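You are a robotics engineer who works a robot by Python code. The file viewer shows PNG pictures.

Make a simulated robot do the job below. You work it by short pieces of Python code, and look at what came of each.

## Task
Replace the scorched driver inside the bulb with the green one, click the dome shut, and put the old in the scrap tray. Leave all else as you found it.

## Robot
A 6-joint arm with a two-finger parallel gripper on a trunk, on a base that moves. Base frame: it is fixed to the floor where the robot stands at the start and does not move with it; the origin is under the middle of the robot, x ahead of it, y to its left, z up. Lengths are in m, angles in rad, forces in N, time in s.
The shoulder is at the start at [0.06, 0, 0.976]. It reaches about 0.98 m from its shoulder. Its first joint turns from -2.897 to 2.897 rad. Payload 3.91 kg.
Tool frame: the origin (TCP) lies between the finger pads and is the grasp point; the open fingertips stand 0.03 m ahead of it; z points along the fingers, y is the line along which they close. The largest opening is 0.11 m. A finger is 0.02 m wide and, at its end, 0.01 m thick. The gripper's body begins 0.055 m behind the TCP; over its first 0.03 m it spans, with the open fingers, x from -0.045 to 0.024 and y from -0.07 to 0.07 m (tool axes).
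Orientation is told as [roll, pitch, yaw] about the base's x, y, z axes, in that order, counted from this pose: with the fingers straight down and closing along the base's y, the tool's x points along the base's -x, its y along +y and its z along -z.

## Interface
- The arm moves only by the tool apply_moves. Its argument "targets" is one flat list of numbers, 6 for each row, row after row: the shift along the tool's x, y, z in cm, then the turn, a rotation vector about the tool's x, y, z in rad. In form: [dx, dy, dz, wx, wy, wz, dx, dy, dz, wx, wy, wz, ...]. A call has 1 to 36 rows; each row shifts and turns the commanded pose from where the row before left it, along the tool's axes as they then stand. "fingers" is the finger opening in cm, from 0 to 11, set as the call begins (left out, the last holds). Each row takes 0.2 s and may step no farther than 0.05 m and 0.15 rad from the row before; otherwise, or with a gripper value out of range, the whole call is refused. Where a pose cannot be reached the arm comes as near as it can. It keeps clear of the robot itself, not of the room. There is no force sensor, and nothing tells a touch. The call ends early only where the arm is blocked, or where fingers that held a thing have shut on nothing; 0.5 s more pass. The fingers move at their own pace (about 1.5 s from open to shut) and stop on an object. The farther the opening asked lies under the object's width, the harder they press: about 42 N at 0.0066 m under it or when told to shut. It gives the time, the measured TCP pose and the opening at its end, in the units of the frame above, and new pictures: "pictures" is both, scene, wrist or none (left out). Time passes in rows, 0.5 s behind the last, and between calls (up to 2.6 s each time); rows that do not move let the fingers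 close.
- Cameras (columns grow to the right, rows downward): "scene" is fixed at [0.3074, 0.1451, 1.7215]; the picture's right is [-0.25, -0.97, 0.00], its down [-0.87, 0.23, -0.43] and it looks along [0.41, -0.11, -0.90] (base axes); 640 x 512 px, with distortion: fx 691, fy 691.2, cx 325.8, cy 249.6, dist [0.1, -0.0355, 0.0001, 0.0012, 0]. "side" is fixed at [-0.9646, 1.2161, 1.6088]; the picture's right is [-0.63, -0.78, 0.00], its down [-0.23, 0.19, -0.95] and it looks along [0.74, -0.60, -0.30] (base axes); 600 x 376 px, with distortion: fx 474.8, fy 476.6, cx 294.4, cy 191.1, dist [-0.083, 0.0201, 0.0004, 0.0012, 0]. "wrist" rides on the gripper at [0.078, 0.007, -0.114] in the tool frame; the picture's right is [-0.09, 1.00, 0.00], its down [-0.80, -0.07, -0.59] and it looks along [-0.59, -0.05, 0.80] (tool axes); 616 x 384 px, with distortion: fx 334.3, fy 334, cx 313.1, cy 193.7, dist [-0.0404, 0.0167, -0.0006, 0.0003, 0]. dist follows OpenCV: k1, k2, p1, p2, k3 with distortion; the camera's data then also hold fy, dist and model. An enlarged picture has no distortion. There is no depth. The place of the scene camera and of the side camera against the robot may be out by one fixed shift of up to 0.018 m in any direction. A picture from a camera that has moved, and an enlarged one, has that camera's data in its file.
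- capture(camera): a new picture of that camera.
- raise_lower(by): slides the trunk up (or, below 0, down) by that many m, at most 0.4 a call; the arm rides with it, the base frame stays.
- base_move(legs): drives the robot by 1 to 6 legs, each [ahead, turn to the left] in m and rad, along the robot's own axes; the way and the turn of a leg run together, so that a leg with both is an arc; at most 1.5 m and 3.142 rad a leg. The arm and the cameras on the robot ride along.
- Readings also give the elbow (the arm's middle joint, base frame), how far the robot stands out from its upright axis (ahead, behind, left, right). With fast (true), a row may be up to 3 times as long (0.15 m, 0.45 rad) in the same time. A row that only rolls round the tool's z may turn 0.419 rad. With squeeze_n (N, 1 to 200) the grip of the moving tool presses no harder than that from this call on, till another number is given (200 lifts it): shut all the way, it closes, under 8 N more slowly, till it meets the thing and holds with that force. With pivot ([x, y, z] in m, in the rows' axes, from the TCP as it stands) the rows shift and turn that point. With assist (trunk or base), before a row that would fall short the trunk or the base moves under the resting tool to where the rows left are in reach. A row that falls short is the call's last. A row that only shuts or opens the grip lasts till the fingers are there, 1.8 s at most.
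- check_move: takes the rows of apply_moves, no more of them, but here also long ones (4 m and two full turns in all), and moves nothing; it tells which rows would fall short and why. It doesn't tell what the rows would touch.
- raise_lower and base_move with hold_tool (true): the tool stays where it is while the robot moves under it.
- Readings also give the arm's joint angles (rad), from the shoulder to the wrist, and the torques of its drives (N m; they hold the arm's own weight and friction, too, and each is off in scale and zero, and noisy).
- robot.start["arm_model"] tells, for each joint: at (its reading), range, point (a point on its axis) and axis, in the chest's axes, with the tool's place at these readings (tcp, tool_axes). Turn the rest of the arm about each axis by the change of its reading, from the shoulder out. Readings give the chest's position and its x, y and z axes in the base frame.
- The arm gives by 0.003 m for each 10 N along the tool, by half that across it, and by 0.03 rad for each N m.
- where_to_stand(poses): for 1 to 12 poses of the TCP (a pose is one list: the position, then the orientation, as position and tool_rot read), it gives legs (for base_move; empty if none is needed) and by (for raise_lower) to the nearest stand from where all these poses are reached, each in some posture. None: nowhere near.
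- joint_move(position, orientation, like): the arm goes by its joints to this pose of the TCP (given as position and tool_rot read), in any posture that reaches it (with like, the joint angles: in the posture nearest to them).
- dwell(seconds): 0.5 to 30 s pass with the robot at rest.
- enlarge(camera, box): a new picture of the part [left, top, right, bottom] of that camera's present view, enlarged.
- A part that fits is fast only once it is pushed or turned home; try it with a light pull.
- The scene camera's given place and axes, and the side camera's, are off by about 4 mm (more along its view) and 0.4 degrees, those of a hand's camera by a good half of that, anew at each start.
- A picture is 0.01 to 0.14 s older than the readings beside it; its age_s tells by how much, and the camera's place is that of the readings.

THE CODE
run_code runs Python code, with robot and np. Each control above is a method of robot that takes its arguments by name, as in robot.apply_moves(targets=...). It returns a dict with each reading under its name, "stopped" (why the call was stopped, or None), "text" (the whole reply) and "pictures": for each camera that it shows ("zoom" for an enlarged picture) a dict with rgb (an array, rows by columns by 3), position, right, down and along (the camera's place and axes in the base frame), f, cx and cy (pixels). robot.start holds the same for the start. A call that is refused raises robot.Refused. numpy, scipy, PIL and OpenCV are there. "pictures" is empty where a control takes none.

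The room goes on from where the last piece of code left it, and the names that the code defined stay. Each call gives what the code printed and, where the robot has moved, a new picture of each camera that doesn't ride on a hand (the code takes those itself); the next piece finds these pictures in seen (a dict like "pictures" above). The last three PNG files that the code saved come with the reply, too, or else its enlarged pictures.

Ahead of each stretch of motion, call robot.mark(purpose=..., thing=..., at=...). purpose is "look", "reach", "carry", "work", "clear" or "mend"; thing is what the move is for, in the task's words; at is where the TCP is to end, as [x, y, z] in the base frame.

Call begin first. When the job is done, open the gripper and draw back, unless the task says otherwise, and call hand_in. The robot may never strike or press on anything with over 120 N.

Request:
begin()

```text
The code runs in /workdir/runs/start0.
time: 0.0
position: [0.326, -0.2207, 1.1118]
tool_rot: [0.001, 0.0, 0.0]
opening: 0.1097
joint angles: [0.691, -0.145, 0.0, 1.983, 0.0, 1.306, -0.691]
joint torques: [-0.3, -7.11, -0.03, -8.46, -0.02, 0.06, 0.0]
elbow: [0.0458, 0.0136, 1.3789]
trunk travel left (down, up): [-0.401, 0.209]
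robot x, y, heading: [0.0027, -0.0003, -0.001]
stands out: [0.381, 0.26, 0.263, 0.291]
chest position: [-0.0009, -0.0005, 0.9755]
chest axes: [[1.0, 0.0, 0.0], [0.0, 1.0, 0.0], [0.0, 0.0, 1.0]]
at 0 s; pictures: scene, side
```

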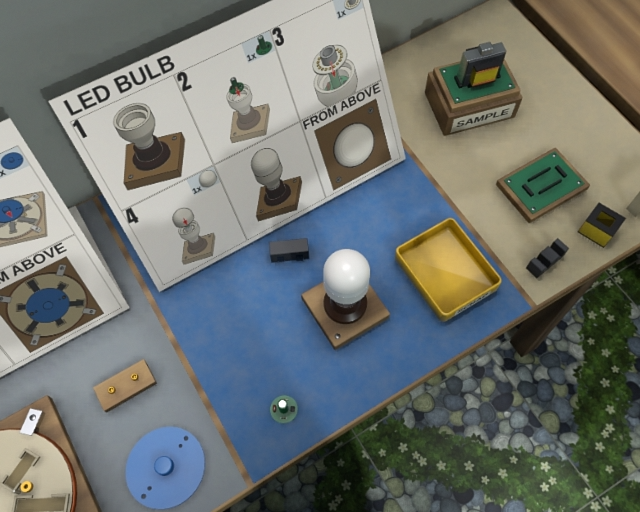

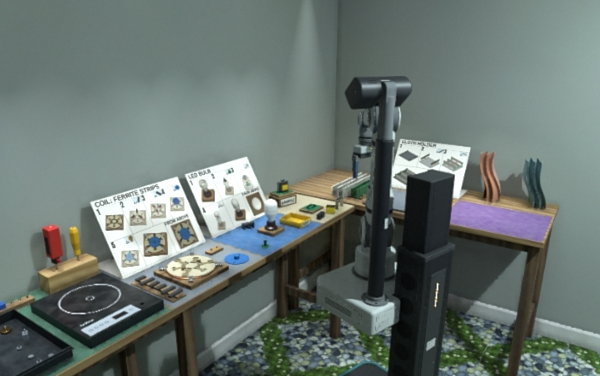

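```python
import numpy as np, cv2
from PIL import Image
print(robot.start.keys())
print(robot.start['arm_model'])
def sv(name,p): Image.fromarray(np.asarray(p['rgb']).astype(np.uint8)).save(name)
def enl(cam,box,name):
    r=robot.enlarge(camera=cam,box=box); p=r['pictures']['zoom']; sv(name,p); return p
p1=enl('scene',[50,0,410,290],'a.png')
p2=enl('scene',[260,220,420,360],'b.png')
p3=enl('scene',[240,370,330,442],'c.png')
print({k:v for k,v in p1.items() if k!='rgb'},p1['rgb'].shape)
```

```text
dict_keys(['stopped', 'text', 'time', 'position', 'tool_rot', 'opening', 'joint angles', 'joint torques', 'elbow', 'trunk travel left (down, up)', 'robot x, y, heading', 'stands out', 'chest position', 'chest axes', 'pictures', 'arm_model'])
{'at': [0.69185, -0.14539, 0.0, 1.982, -0.00017, 1.30481, -0.69185], 'range': [[-2.86234, 2.86234], [-1.46608, 2.05949], [0.0, 0.0], [0.03491, 2.56563], [-2.86234, 2.86234], [-2.00713, 2.00713], [-3.00197, 3.00197]], 'point': [[0.06, 0.0, -0.1598], [0.06, 0.0, 0.0002], [0.0466, 0.0111, 0.1189], [0.0442, 0.0131, 0.4014], [0.1398, -0.0661, 0.4068], [0.3267, -0.221, 0.3406], [0.3267, -0.221, 0.2706]], 'axis': [[0.0, 0.0, -1.0], [0.638, 0.77, 0.0], [0.0, 0.0, 0.0], [0.638, 0.77, 0.0], [0.743, -0.6156, -0.2628], [0.638, 0.7701, -0.0001], [0.0, -0.0001, -1.0]], 'slides': [False, False, False, False, False, False, False], 'tcp': [0.3267, -0.221, 0.1356], 'tool_axes': [[-1.0, 0.0001, 0.0], [0.0001, 1.0, -0.0001], [0.0, -0.0001, -1.0]]}
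{'position': array([0.3074, 0.1451, 1.7215]), 'right': array([-0.2549, -0.967 ,  0.    ]), 'down': array([-0.8744,  0.2306, -0.4269]), 'along': array([ 0.4128, -0.1088, -0.9043]), 'f': 1234.6, 'cx': 487.9, 'cy': 439.9, 'age_s': 0.053} (512, 640, 3)
at 0 s; pictures: a.png, b.png, c.png
```

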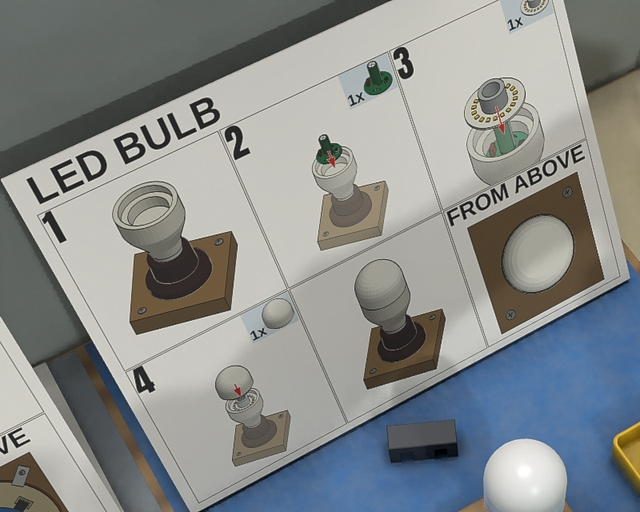

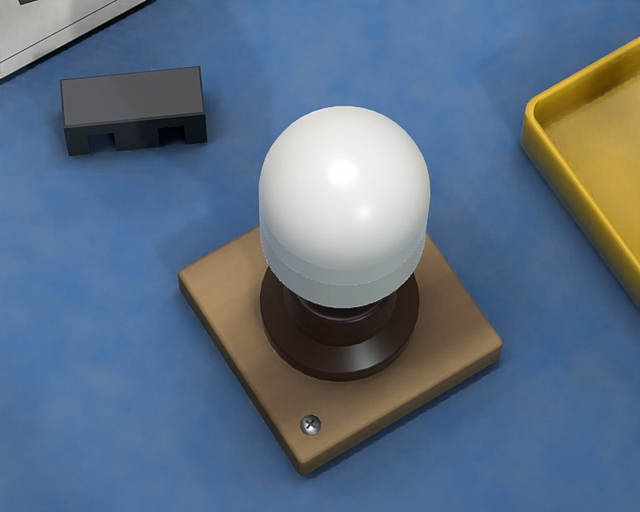

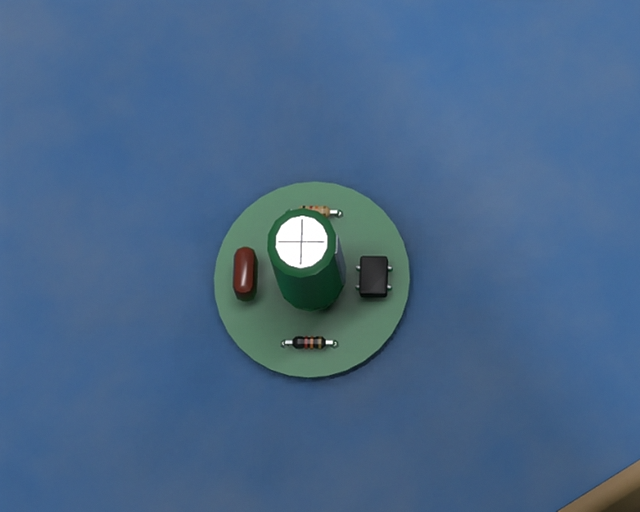

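```python
p4=enl('scene',[280,0,390,110],'a.png')
p5=enl('scene',[195,25,285,145],'b.png')
p6=enl('scene',[150,165,240,265],'c.png')
```

```text
at 0 s; pictures: a.png, b.png, c.png
```

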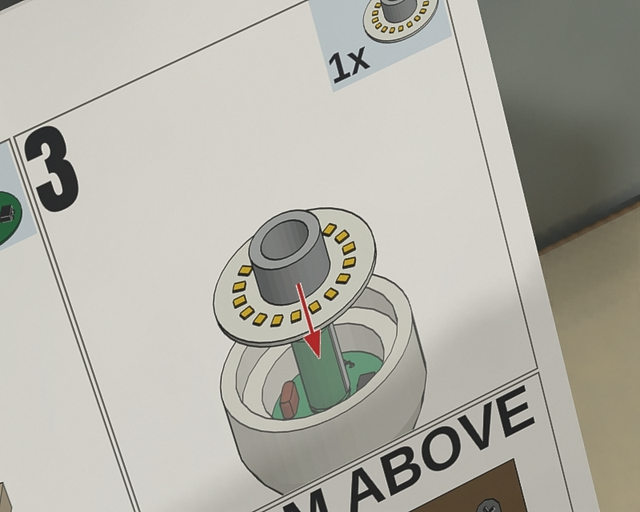

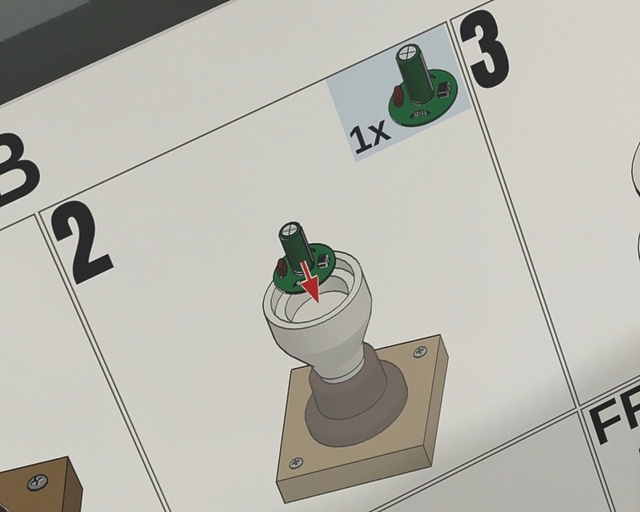

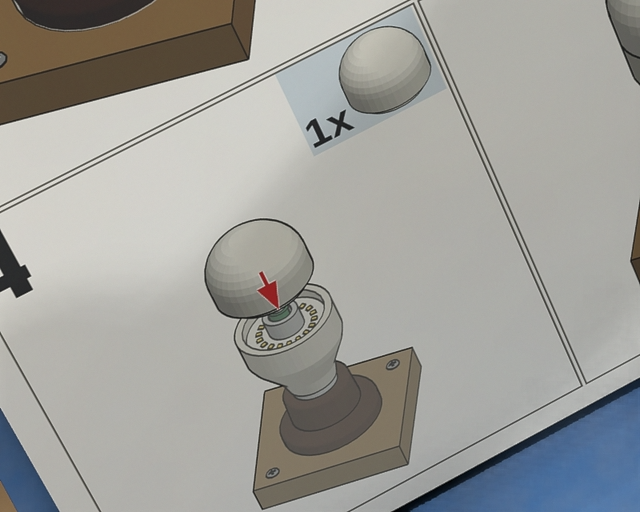

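```python
s1=enl('side',[220,180,330,265],'a.png')
s2=enl('side',[245,192,300,254],'b.png')
p7=enl('scene',[385,205,515,330],'c.png')
for p in (s1,s2):print({k:v for k,v in p.items() if k!='rgb'},p['rgb'].shape)
```

```text
{'position': array([-0.9646,  1.2161,  1.6088]), 'right': array([-0.6312, -0.7756,  0.    ]), 'down': array([-0.2302,  0.1873, -0.9549]), 'along': array([ 0.7407, -0.6027, -0.2968]), 'f': 2103.9, 'cx': 386.5, 'cy': 48.9, 'age_s': 0.091} (377, 600, 3)
{'position': array([-0.9646,  1.2161,  1.6088]), 'right': array([-0.6312, -0.7756,  0.    ]), 'down': array([-0.2302,  0.1873, -0.9549]), 'along': array([ 0.7407, -0.6027, -0.2968]), 'f': 2886.7, 'cx': 433.5, 'cy': -5.3, 'age_s': 0.091} (377, 600, 3)
at 0 s; pictures: a.png, b.png, c.png
```

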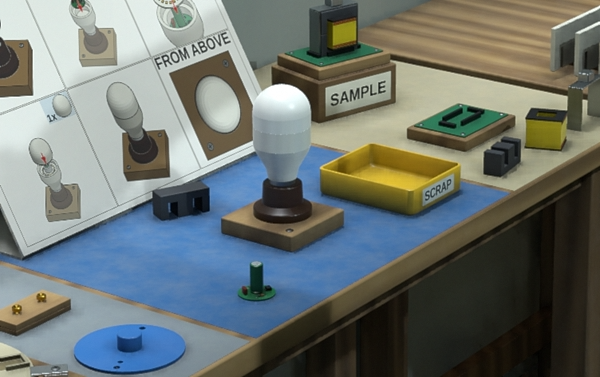

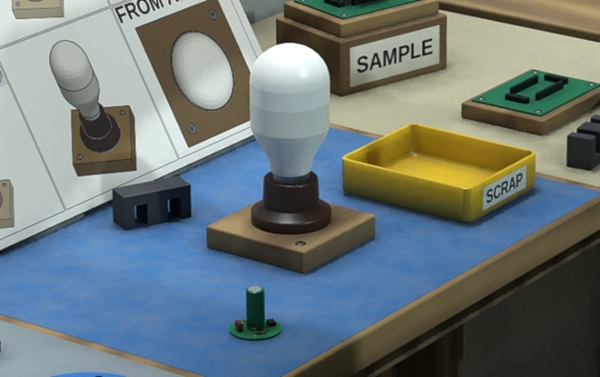

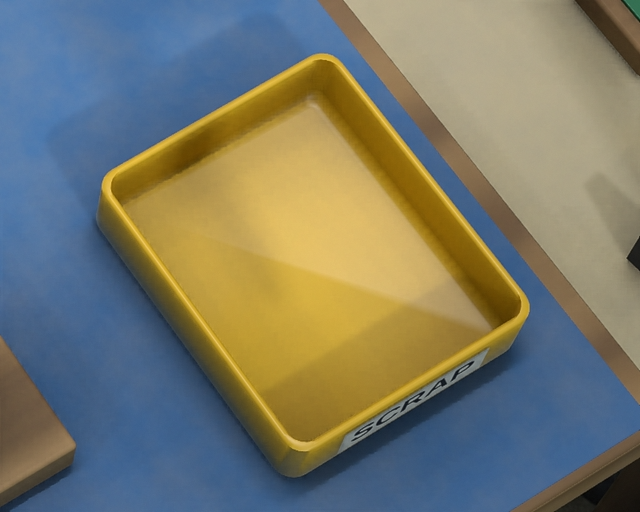

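```python
def ray(p,u,v):
    if 'dist' in p and p['dist'] is not None:
        K=np.array([[p['f'],0,p['cx']],[0,p.get('fy',p['f']),p['cy']],[0,0,1.]])
        x,y=cv2.undistortPoints(np.array([[[u,v]]],float),K,np.array(p['dist'],float))[0,0]
    else: x,y=(u-p['cx'])/p['f'],(v-p['cy'])/p['f']
    d=np.array(p['along'])+x*np.array(p['right'])+y*np.array(p['down'])
    return np.array(p['position'],float),d/np.linalg.norm(d)
def tri(*rs):
    A=np.zeros((3,3));b=np.zeros(3)
    for o,d in rs:
        M=np.eye(3)-np.outer(d,d);A+=M;b+=M@o
    X=np.linalg.solve(A,b)
    return X,[round(float(np.linalg.norm(np.cross(X-o,d))),4) for o,d in rs]
def onz(p,u,v,z):
    o,d=ray(p,u,v);return o+d*(z-o[2])/d[2]
def proj(p,X):
    X=np.atleast_2d(X)-np.array(p['position']);c=np.stack([X@np.array(p['right']),X@np.array(p['down']),X@np.array(p['along'])],1)
    if 'dist' in p and p['dist'] is not None:
        K=np.array([[p['f'],0,p['cx']],[0,p.get('fy',p['f']),p['cy']],[0,0,1.]])
        return cv2.projectPoints(c,np.zeros(3),np.zeros(3),K,np.array(p['dist'],float))[0][:,0]
    return np.stack([p['cx']+p['f']*c[:,0]/c[:,2],p['cy']+p['f']*c[:,1]/c[:,2]],1)
np.set_printoptions(precision=4,suppress=True)
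print('drv top',tri(ray(p3,301.5,241.5),ray(s2,255.5,289.5)))
print('drv base',tri(ray(p3,312,279),ray(s2,255.5,328)))
print('screw',tri(ray(p2,310.5,424.5),ray(s2,301,243.5)))
print('c1',tri(ray(p2,300,464),ray(s2,303,253)))
print('c2',tri(ray(p2,178,274),ray(s2,207,228)))
print('c3',tri(ray(p2,502,343),ray(s2,375,217)))
print('dome c',tri(ray(p2,344.5,191),ray(s2,290,82)))
print('tray',tri(ray(p7,292,447),ray(s2,470,190)),tri(ray(p7,105,183),ray(s2,343,158)),tri(ray(p7,526,310),ray(s2,535,153)),tri(ray(p7,324,57),ray(s2,414,125)))
print(robot.start['pictures'].keys(), {k:v for k,v in robot.start['pictures']['scene'].items() if k!='rgb'})
w=robot.capture(camera='wrist')['pictures']['wrist'];sv('a.png',w);print({k:v for k,v in w.items() if k!='rgb'})
s3=enl('side',[255,195,290,235],'b.png')
p8=enl('scene',[100,90,200,200],'c.png')
```

```text
drv top (array([0.5219, 0.1536, 0.83  ]), [0.0077, 0.0077])
drv base (array([0.5216, 0.1538, 0.8015]), [0.0082, 0.0082])
screw (array([0.5955, 0.0601, 0.8166]), [0.0078, 0.0078])
c1 (array([0.5822, 0.068 , 0.8155]), [0.0081, 0.0081])
c2 (array([0.6676, 0.093 , 0.814 ]), [0.0075, 0.0075])
c3 (array([ 0.6092, -0.0188,  0.8136]), [0.0081, 0.0081])
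dome c (array([0.6395, 0.0368, 0.9232]), [0.0069, 0.0069])
tray (array([ 0.5848, -0.0877,  0.8261]), [0.0061, 0.0061]) (array([ 0.6953, -0.0548,  0.8266]), [0.008, 0.008]) (array([ 0.6124, -0.1792,  0.8267]), [0.0082, 0.0082]) (array([ 0.7225, -0.1459,  0.8258]), [0.0072, 0.0072])
dict_keys(['scene', 'wrist', 'side']) {'position': array([0.3074, 0.1451, 1.7215]), 'right': array([-0.2549, -0.967 ,  0.    ]), 'down': array([-0.8744,  0.2306, -0.4269]), 'along': array([ 0.4128, -0.1088, -0.9043]), 'f': 691.0, 'cx': 325.8, 'cy': 249.6, 'fy': 691.2, 'dist': array([ 0.1   , -0.0355,  0.0001,  0.0012,  0.    ]), 'model': 'radial', 'age_s': 0.053}
{'position': array([ 0.2478, -0.214 ,  1.2247]), 'right': array([ 0.0885,  0.9961, -0.0003]), 'down': array([ 0.8013, -0.071 ,  0.594 ]), 'along': array([ 0.5917, -0.0528, -0.8045]), 'f': 334.3, 'cx': 313.1, 'cy': 193.7, 'fy': 334.0, 'dist': array([-0.0404,  0.0167, -0.0006,  0.0003,  0.    ]), 'model': 'radial', 'age_s': 0.047}
at 0 s; pictures: a.png, b.png, c.png
```

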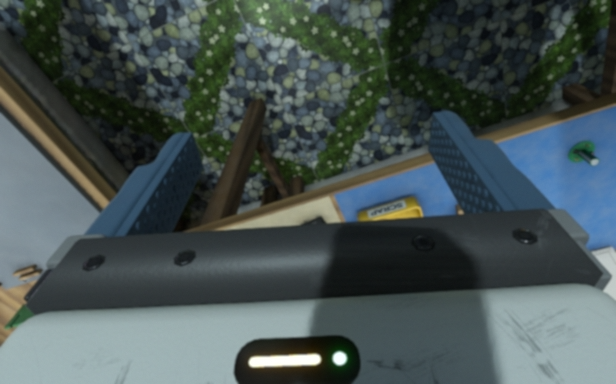

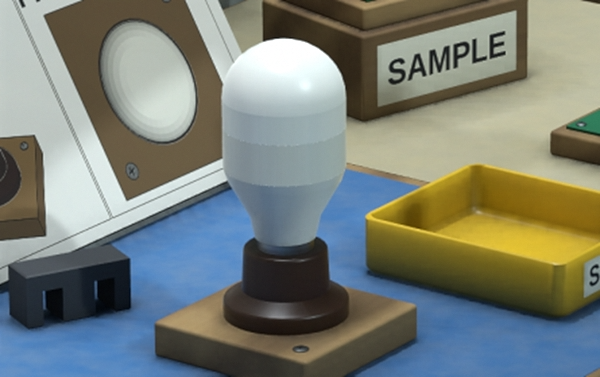

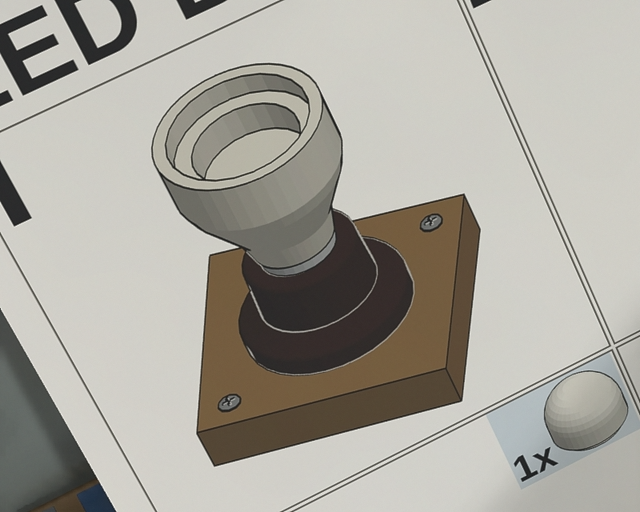

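```python
w0=w
w1=enl('wrist',[550,125,616,180],'a.png')
w2=enl('wrist',[340,175,440,235],'b.png')
s4=enl('side',[330,110,400,190],'c.png')
for p in (w1,w2,s4):print({k:v for k,v in p.items() if k!='rgb'},p['rgb'].shape)
print(proj(s4,[0.326,-0.2207,1.1118]))
```

```text
{'position': array([ 0.2478, -0.214 ,  1.2247]), 'right': array([ 0.0885,  0.9961, -0.0003]), 'down': array([ 0.8013, -0.071 ,  0.594 ]), 'along': array([ 0.5917, -0.0528, -0.8045]), 'f': 2286.0, 'cx': -1573.5, 'cy': 479.5, 'age_s': 0.047} (385, 616, 3)
{'position': array([ 0.2478, -0.214 ,  1.2247]), 'right': array([ 0.0885,  0.9961, -0.0003]), 'down': array([ 0.8013, -0.071 ,  0.594 ]), 'along': array([ 0.5917, -0.0528, -0.8045]), 'f': 2044.9, 'cx': -164.8, 'cy': 122.7, 'age_s': 0.047} (385, 616, 3)
{'position': array([-0.9646,  1.2161,  1.6088]), 'right': array([-0.6312, -0.7756,  0.    ]), 'down': array([-0.2302,  0.1873, -0.9549]), 'along': array([ 0.7407, -0.6027, -0.2968]), 'f': 2229.7, 'cx': -33.2, 'cy': 381.8, 'age_s': 0.091} (377, 600, 3)
[[306.1719 278.0673]]
at 0 s; pictures: a.png, b.png, c.png
```

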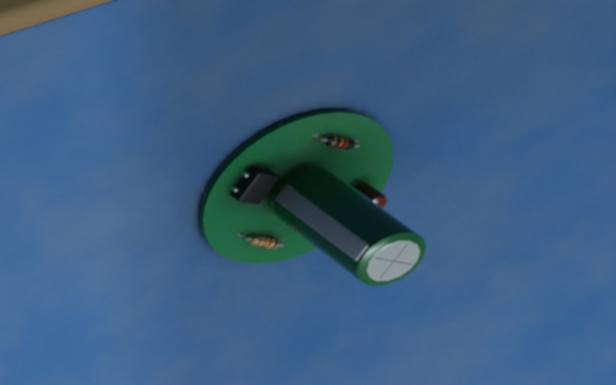

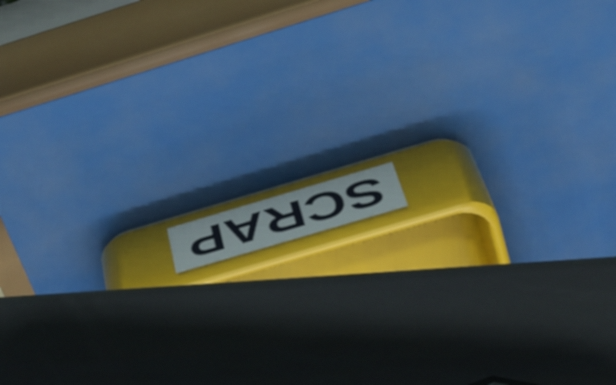

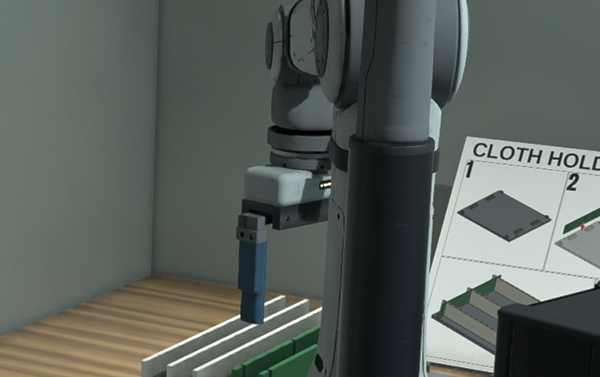

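```python
print('drv top w+scene',tri(ray(p3,301.5,241.5),ray(w1,393,260.5)))
print('drv top w+side',tri(ray(s2,255.5,289.5),ray(w1,393,260.5)))
print('res1',tri(ray(p3,309.5,343),ray(w1,337,141.5)))
print('tray',tri(ray(p7,292,447),ray(w2,488,206)))
print(proj(s4,[[0.326,-0.2207+0.06,1.1118-0.03],[0.326,-0.2207+0.06,1.1118]]))
# sizes
for z in (0.80,0.81):
    print(z,'board dia',np.linalg.norm(onz(p3,214,279,z)-onz(p3,410,279,z)),'cap dia',np.linalg.norm(onz(p3,268,241,z+.03)-onz(p3,336,241,z+.03)), 'dome',np.linalg.norm(onz(p2,259,191,z+.12)-onz(p2,430,191,z+.12)))
wf=enl('wrist',[140,100,480,240],'a.png')
s5=enl('side',[255,234,277,254],'b.png')
print({k:v for k,v in wf.items() if k!='rgb'})
```

```text
drv top w+scene (array([0.5134, 0.1482, 0.8395]), [0.0013, 0.0013])
drv top w+side (array([0.5219, 0.1604, 0.8303]), [0.0032, 0.0032])
res1 (array([0.5016, 0.151 , 0.8122]), [0.001, 0.001])
tray (array([ 0.5739, -0.0863,  0.8393]), [0.0037, 0.0037])
[[257.5091 322.4015]
 [258.8481 289.0882]]
0.8 board dia 0.036538274093767 cap dia 0.01230422958907108 dome 0.05893841424713828
0.81 board dia 0.03614176542210377 cap dia 0.012166212431594086 dome 0.05820306285291325
{'position': array([ 0.2478, -0.214 ,  1.2247]), 'right': array([ 0.0885,  0.9961, -0.0003]), 'down': array([ 0.8013, -0.071 ,  0.594 ]), 'along': array([ 0.5917, -0.0528, -0.8045]), 'f': 598.7, 'cx': 313.8, 'cy': 235.3, 'age_s': 0.047}
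at 0 s; pictures: a.png, b.png
```

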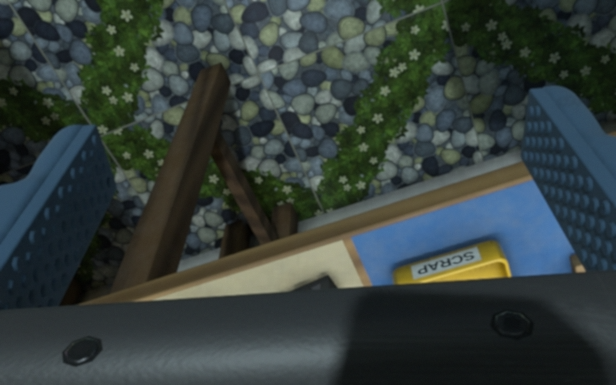

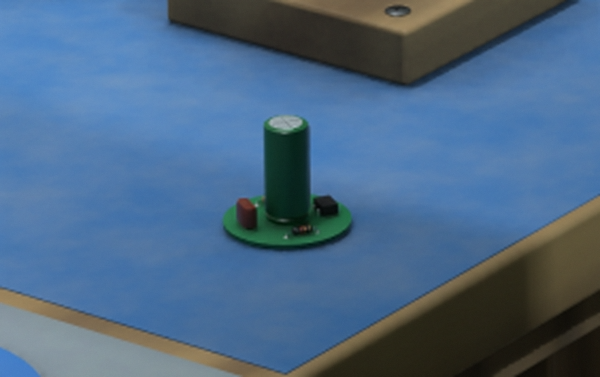

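```python
def hz(p,u,v,xy,r=0):
    # height at which ray passes the vertical axis xy, r nearer to the camera
    o,d=ray(p,u,v);h=d[:2]/np.linalg.norm(d[:2]);t=((np.array(xy)-o[:2])@h-r)/np.linalg.norm(d[:2]);return o[2]+t*d[2]
ax=[0.639,0.037]
D=np.linalg.norm(np.array([*ax,.92])-s3['position']);print('dia',(346-222)/s3['f']*D)
print('sphere centre',hz(s3,284,39+62,ax),'line1',hz(s3,284,117,ax,.029),'seam',hz(s3,284,146,ax,.029),'low',hz(s3,285,186,ax,.029))
print('base top',hz(s3,304,362,[0.5822,0.068]), 'base bottom',hz(s5,405,84,[0.5822,0.068]),'top',hz(s5,405,34,[0.5822,0.068]))
print('drv',hz(s5,287,123,[.5219,.1536]),hz(s5,288,216,[.5219,.1536]),hz(s5,288,247,[.5219,.1536],.018))
from scipy.spatial.transform import Rotation as Rot
R0=np.diag([-1.,1,-1])
def Rof(rpy): return Rot.from_euler('xyz',rpy).as_matrix()@R0
print(robot.where_to_stand(poses=[[0.635,0.04,1.03,0,0,0],[0.635,0.04,0.93,0,0,0],[0.515,0.15,0.84,0,0,0],[0.645,-0.115,0.85,0,0,0],[0.60,0.17,0.84,0,0,0],[0.54,0.05,0.84,0,0,0]])['text'])
sc0=robot.start['pictures']['scene']
for n,uv in dict(matFL=(255,484),matFR=(531,308),matBL=(160,292),boardR=(405,160),blk=(290,255),boardTL=(40,92)).items(): print(n,onz(sc0,*uv,0.807))
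```

```text
dia 0.05831469031394785
sphere centre 0.9234558076283303 line1 0.9256129809089978 seam 0.9113797104490177 low 0.8916428320701684
base top 0.8177363520182245 base bottom 0.8010660023739045 top 0.8168719799229286
drv 0.8317050835315009 0.8035667326357349 0.8021628299595492
legs: []
by: 0.0
matFL [0.4345 0.2032 0.807 ]
matFR [ 0.5649 -0.2185  0.807 ]
matBL [0.7205 0.2789 0.807 ]
boardR [ 0.8423 -0.1231  0.807 ]
blk [0.7297 0.0878 0.807 ]
boardTL [1.1125 0.4079 0.807 ]
at 0 s; pictures: scene, side
```

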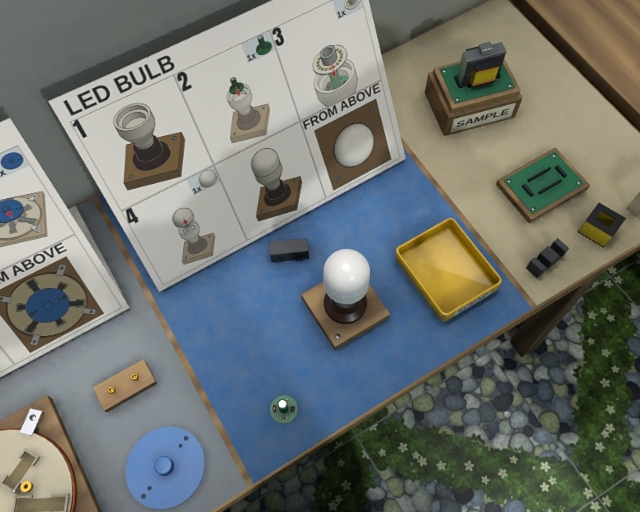

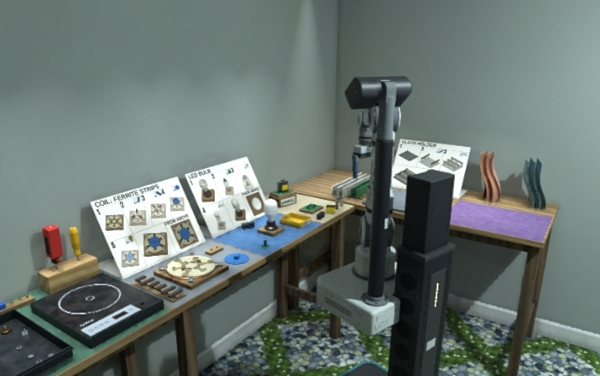

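```python
cmd=np.array([0.3263,-0.2209,1.1116]); Rc=R0.copy()
def path(pts,v=0.04,blend=0.03,nmin=1):
    P=[cmd.copy()]+[np.array(p,float) for p in pts]
    Q=[P[0]]
    for i in range(1,len(P)-1):
        a,b,c=P[i-1],P[i],P[i+1]
        r=min(blend,np.linalg.norm(b-a)/2,np.linalg.norm(c-b)/2)
        s=b+(a-b)/np.linalg.norm(a-b)*r;e=b+(c-b)/np.linalg.norm(c-b)*r
        Q+=[(1-t)**2*s+2*t*(1-t)*b+t*t*e for t in np.linspace(0,1,12)]
    Q=np.array(Q+[P[-1]]);S=np.r_[0,np.cumsum(np.linalg.norm(np.diff(Q,axis=0),axis=1))]
    n=nmin
    while True:
        wts=np.array([min(1,(i+1)/2.5,(n-i-.3)/3.5) for i in range(n)]);st=wts/wts.sum()*S[-1]
        if st.max()<=v:break
        n+=1
    s=np.cumsum(st);return np.stack([np.interp(s,S,Q[:,k]) for k in range(3)],1)
log=[]
def show(r):
    log.append((cmd.copy(),{k:v for k,v in r.items() if k not in('pictures','text')}))
    print('t',r['time'],'cmd',cmd,'pos',np.array(r['position']),'rot',r['tool_rot'],'open',r['opening'],'stop',r['stopped'],'\n tq',r['joint torques'],'q',r['joint angles'],'chest',r['chest position'])
def go(pts,v=0.04,blend=0.03,pre=0,post=0,nmin=1,**kw):
    global cmd
    W=path(pts,v,blend,nmin);d=np.diff(np.vstack([cmd,W]),axis=0)@Rc*100
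    rows=[[0]*6]*pre+[[*x,0,0,0] for x in d]+[[0]*6]*post
    r=robot.apply_moves(targets=[float(x) for row in rows for x in row],**kw)
    cmd=W[-1].copy();show(r);return r
def grip(f,n=1,**kw):
    r=robot.apply_moves(targets=[0.]*6*n,fingers=f,**kw);show(r);return r
T=[0.63,0.034,1.025]
robot.mark(purpose='reach',thing='dome',at=T)
r=go([[0.60,0.015,1.075],T],fingers=8.5,pictures='wrist')
wa=r['pictures']['wrist'];sv('a.png',wa);print({k:v for k,v in wa.items() if k!='rgb'})
```

```text
t 3.2 cmd [0.63  0.034 1.025] pos [0.6295 0.0342 1.0228] rot [0.001, 0.0, 0.0] open 0.085 stop None 
 tq [-0.4, -20.17, 0.04, -8.1, 0.01, -0.03, 0.0] q [-0.059, 0.457, 0.0, 1.459, 0.0, 1.225, 0.059] chest [-0.0008, -0.0005, 0.9755]
{'position': array([0.5521, 0.0431, 1.1361]), 'right': array([0.0885, 0.9961, 0.0018]), 'down': array([ 0.8004, -0.0723,  0.595 ]), 'along': array([ 0.5928, -0.0512, -0.8037]), 'f': 334.3, 'cx': 313.1, 'cy': 193.7, 'fy': 334.0, 'dist': array([-0.0404,  0.0167, -0.0006,  0.0003,  0.    ]), 'model': 'radial', 'age_s': 0.031}
at 3 s; pictures: scene, side, a.png
```

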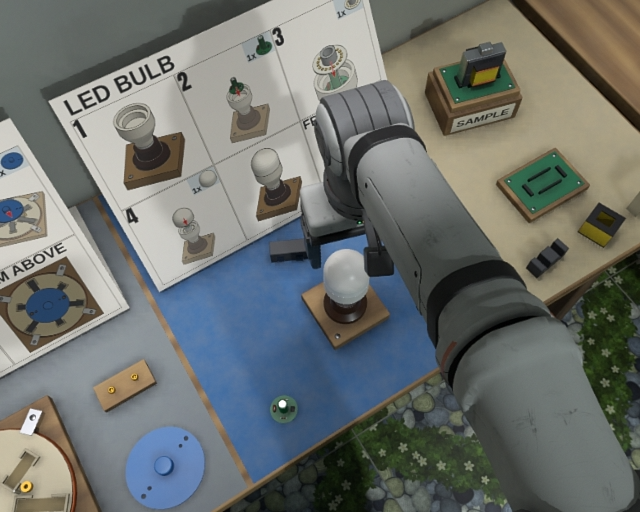

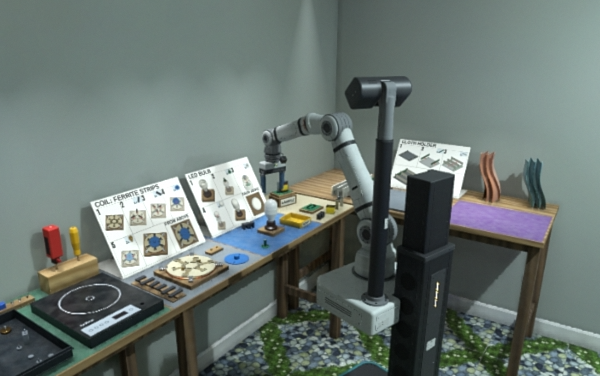

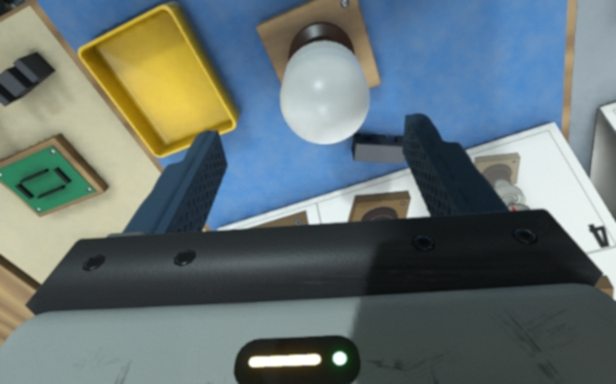

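```python
ra=r
wa1=enl('wrist',[200,0,440,170],'a.png')
sa1=enl('side',[245,165,305,235],'b.png')
pa1=enl('scene',[295,225,395,315],'c.png')
for p in (wa1,sa1,pa1):print({k:v for k,v in p.items() if k!='rgb'})
```

```text
{'position': array([0.5521, 0.0431, 1.1361]), 'right': array([0.0885, 0.9961, 0.0018]), 'down': array([ 0.8004, -0.0723,  0.595 ]), 'along': array([ 0.5928, -0.0512, -0.8037]), 'f': 744.2, 'cx': 292.4, 'cy': 437.7, 'age_s': 0.031}
{'position': array([-0.9646,  1.2161,  1.6088]), 'right': array([-0.6312, -0.7756,  0.    ]), 'down': array([-0.2302,  0.1873, -0.9549]), 'along': array([ 0.7407, -0.6027, -0.2968]), 'f': 2560.9, 'cx': 404.8, 'cy': 140.4, 'age_s': 0.075}
{'position': array([0.3074, 0.1451, 1.7215]), 'right': array([-0.2549, -0.967 ,  0.    ]), 'down': array([-0.8744,  0.2306, -0.4269]), 'along': array([ 0.4128, -0.1088, -0.9043]), 'f': 3934.9, 'cx': 211.0, 'cy': 140.0, 'age_s': 0.037}
at 3 s; pictures: a.png, b.png, c.png
```

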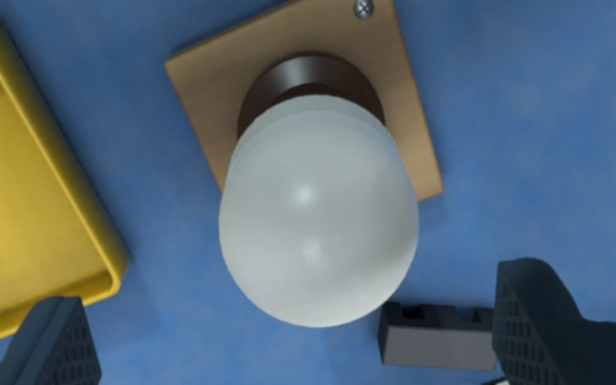

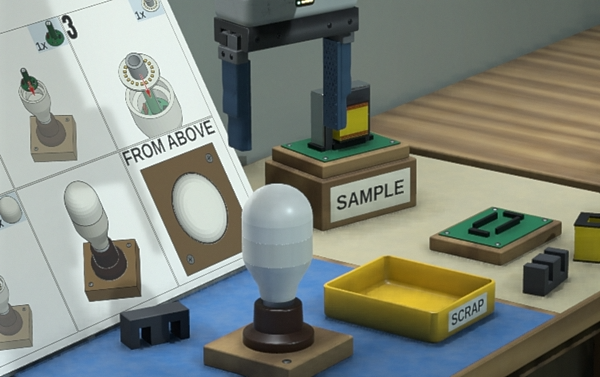

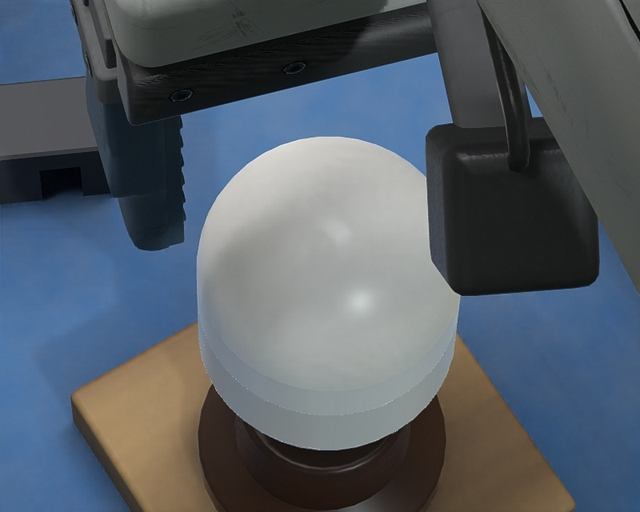

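```python
from scipy.optimize import least_squares
def tips(r,op=None):
    op=op or r['opening'];R=Rof(r['tool_rot']);out=[]
    for s in (1,-1):
        out.append(np.array([[x,s*y,.03] for x,y in [(.01,op/2),(-.01,op/2),(-.01,op/2+.01),(.01,op/2+.01),(.01,op/2)]])@R.T+r['position'])
    return out
def circ(c,r,n=90):
    t=np.linspace(0,2*np.pi,n);return np.stack([c[0]+r*np.cos(t),c[1]+r*np.sin(t),np.full(n,c[2])],1)
def over(p,polys,name,scale=2,gam=1):
    im=np.asarray(p['rgb']).astype(float);im=(255*(im/255)**gam).astype(np.uint8)
    im=cv2.resize(im,None,fx=scale,fy=scale,interpolation=cv2.INTER_CUBIC)
    for P in polys:
        uv=(proj(p,P)+.5)*scale-.5;cv2.polylines(im,[np.round(uv*16).astype(np.int32)],False,(255,0,0),1,cv2.LINE_AA,4)
    Image.fromarray(im).save(name)
def cone(p,uvs):
    D=np.array([ray(p,*q)[1] for q in uvs]);a=np.linalg.lstsq(D,np.ones(len(D)),rcond=None)[0];c=1/np.linalg.norm(a);return (np.array(p['position']),a*c),np.arccos(c)
cw,aw=cone(wa1,[(219,228),(419,225),(318,327),(248,298),(389,298)])
cs,as_=cone(pa1,[(197,266),(328,136),(235,174),(420,174)])
print(tri(cw,cs),aw,as_)
X=tri(cw,cs)[0];print('r',np.linalg.norm(X-cw[0])*np.sin(aw),np.linalg.norm(X-cs[0])*np.sin(as_))
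print('by size',cw[0]+cw[1]*.029/np.sin(aw))
print('screw',tri(ray(p2,310.5,424.5),ray(wa1,363.5,8)))
print('tray',tri(ray(wa,169,4),ray(w2,488,206)))
wa2=enl('wrist',[180,100,450,190],'x.png')
over(wa2,tips(ra),'a.png',gam=.6);over(sa1,tips(ra),'b.png');over(pa1,tips(ra),'c.png',gam=.6)
```

```text
(array([0.6018, 0.0437, 1.0052]), [0.0001, 0.0001]) 0.1285680593483671 0.03316875084502187
r 0.017947805062731033 0.025900690484746205
by size [0.6325 0.044  0.9247]
screw (array([0.5836, 0.0609, 0.8493]), [0.0048, 0.0048])
tray (array([ 0.5785, -0.0789,  0.8268]), [0.0023, 0.0023])
at 3 s; pictures: a.png, b.png, c.png
```

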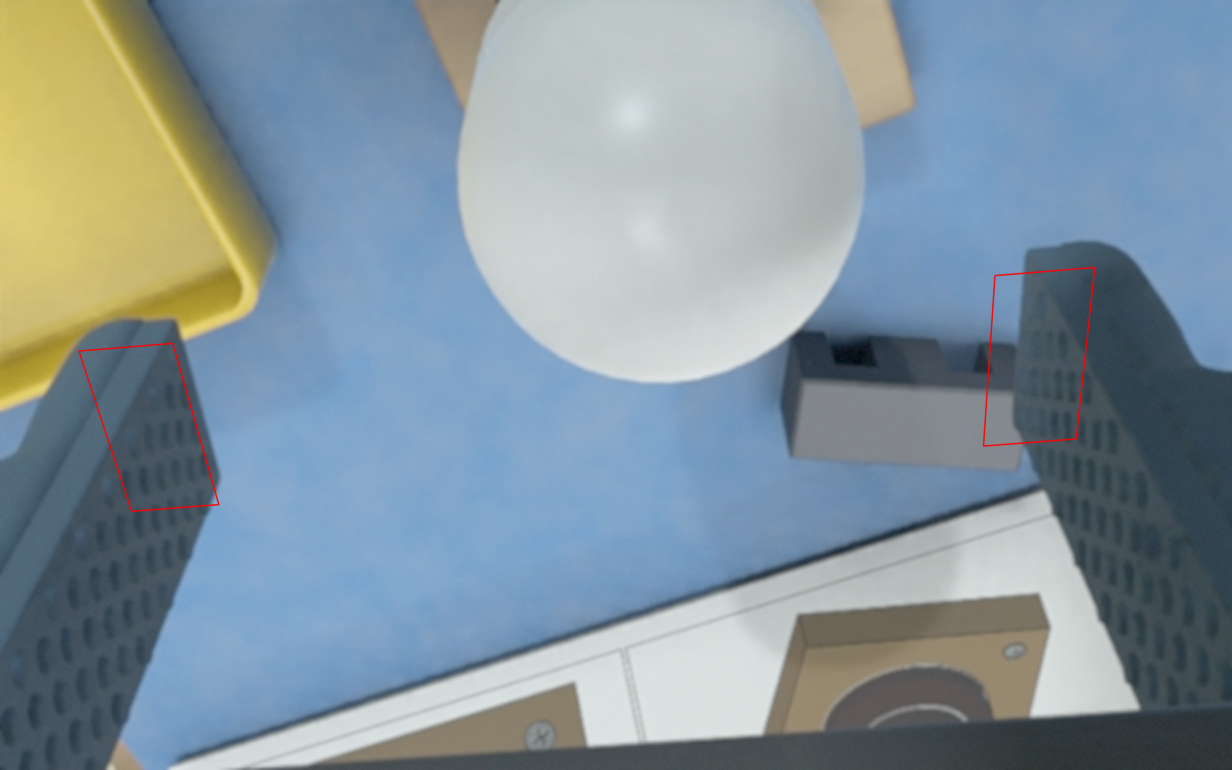

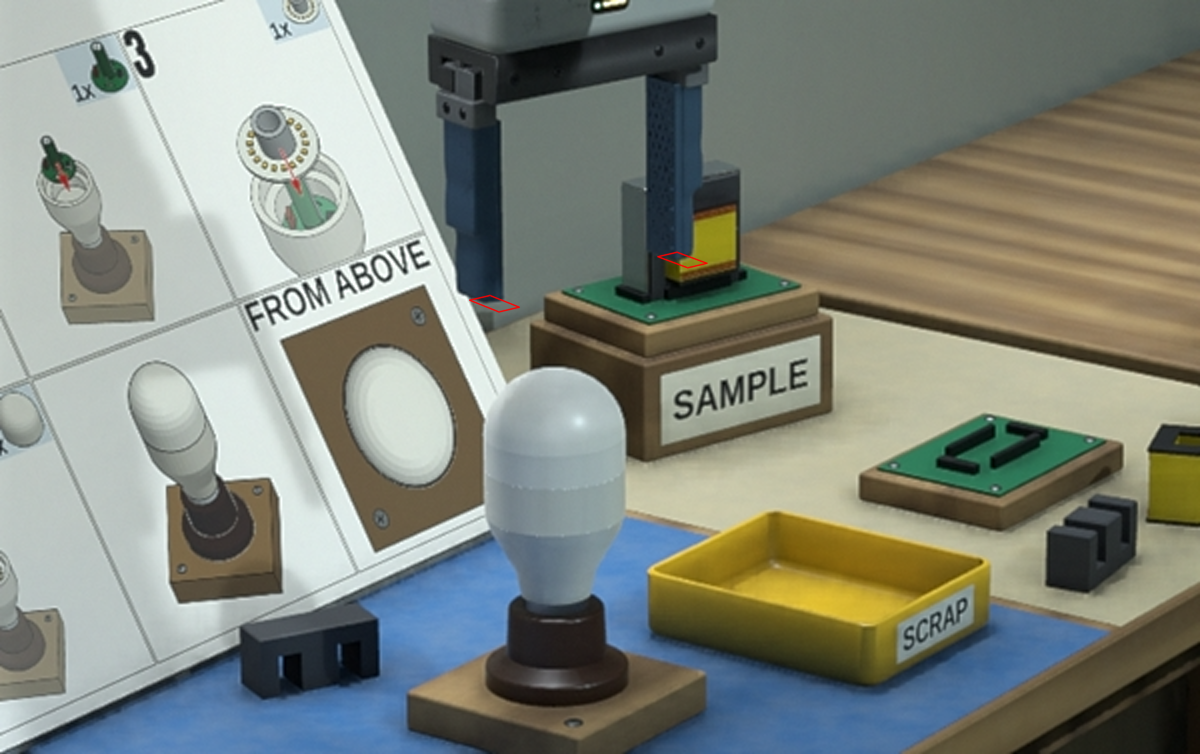

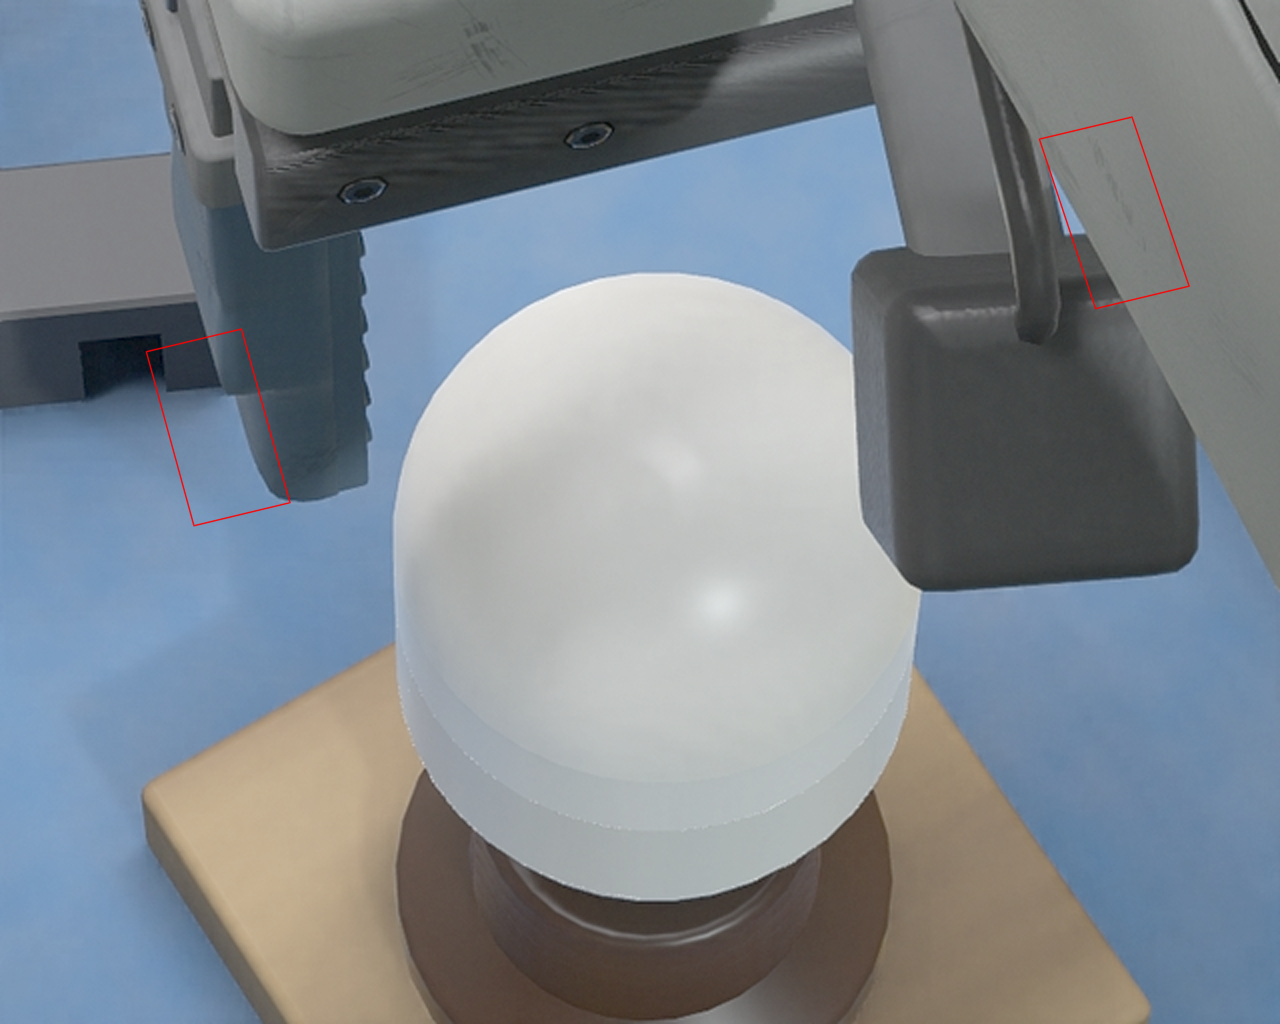

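```python
wa3=enl('wrist',[60,215,210,285],'a.png')
wa4=enl('wrist',[400,205,550,275],'b.png')
wa5=enl('wrist',[480,90,600,180],'c.png')
pb=enl('scene',[125,255,205,320],'d.png')
sb=enl('side',[200,220,250,255],'e.png')
sa2=enl('side',[258,178,292,200],'f.png')
def mont(names,out,cols=2):
    ims=[Image.open(n) for n in names];W=max(i.width for i in ims);H=max(i.height for i in ims)
    M=Image.new('RGB',(W*cols,H*((len(ims)+cols-1)//cols)))
    for k,i in enumerate(ims):M.paste(i,(k%cols*W,k//cols*H))
    M.save(out)
mont(['a.png','b.png'],'m1.png');mont(['c.png','d.png'],'m2.png');mont(['e.png','f.png'],'m3.png')
```

```text
at 3 s; pictures: m1.png, m2.png, m3.png
```

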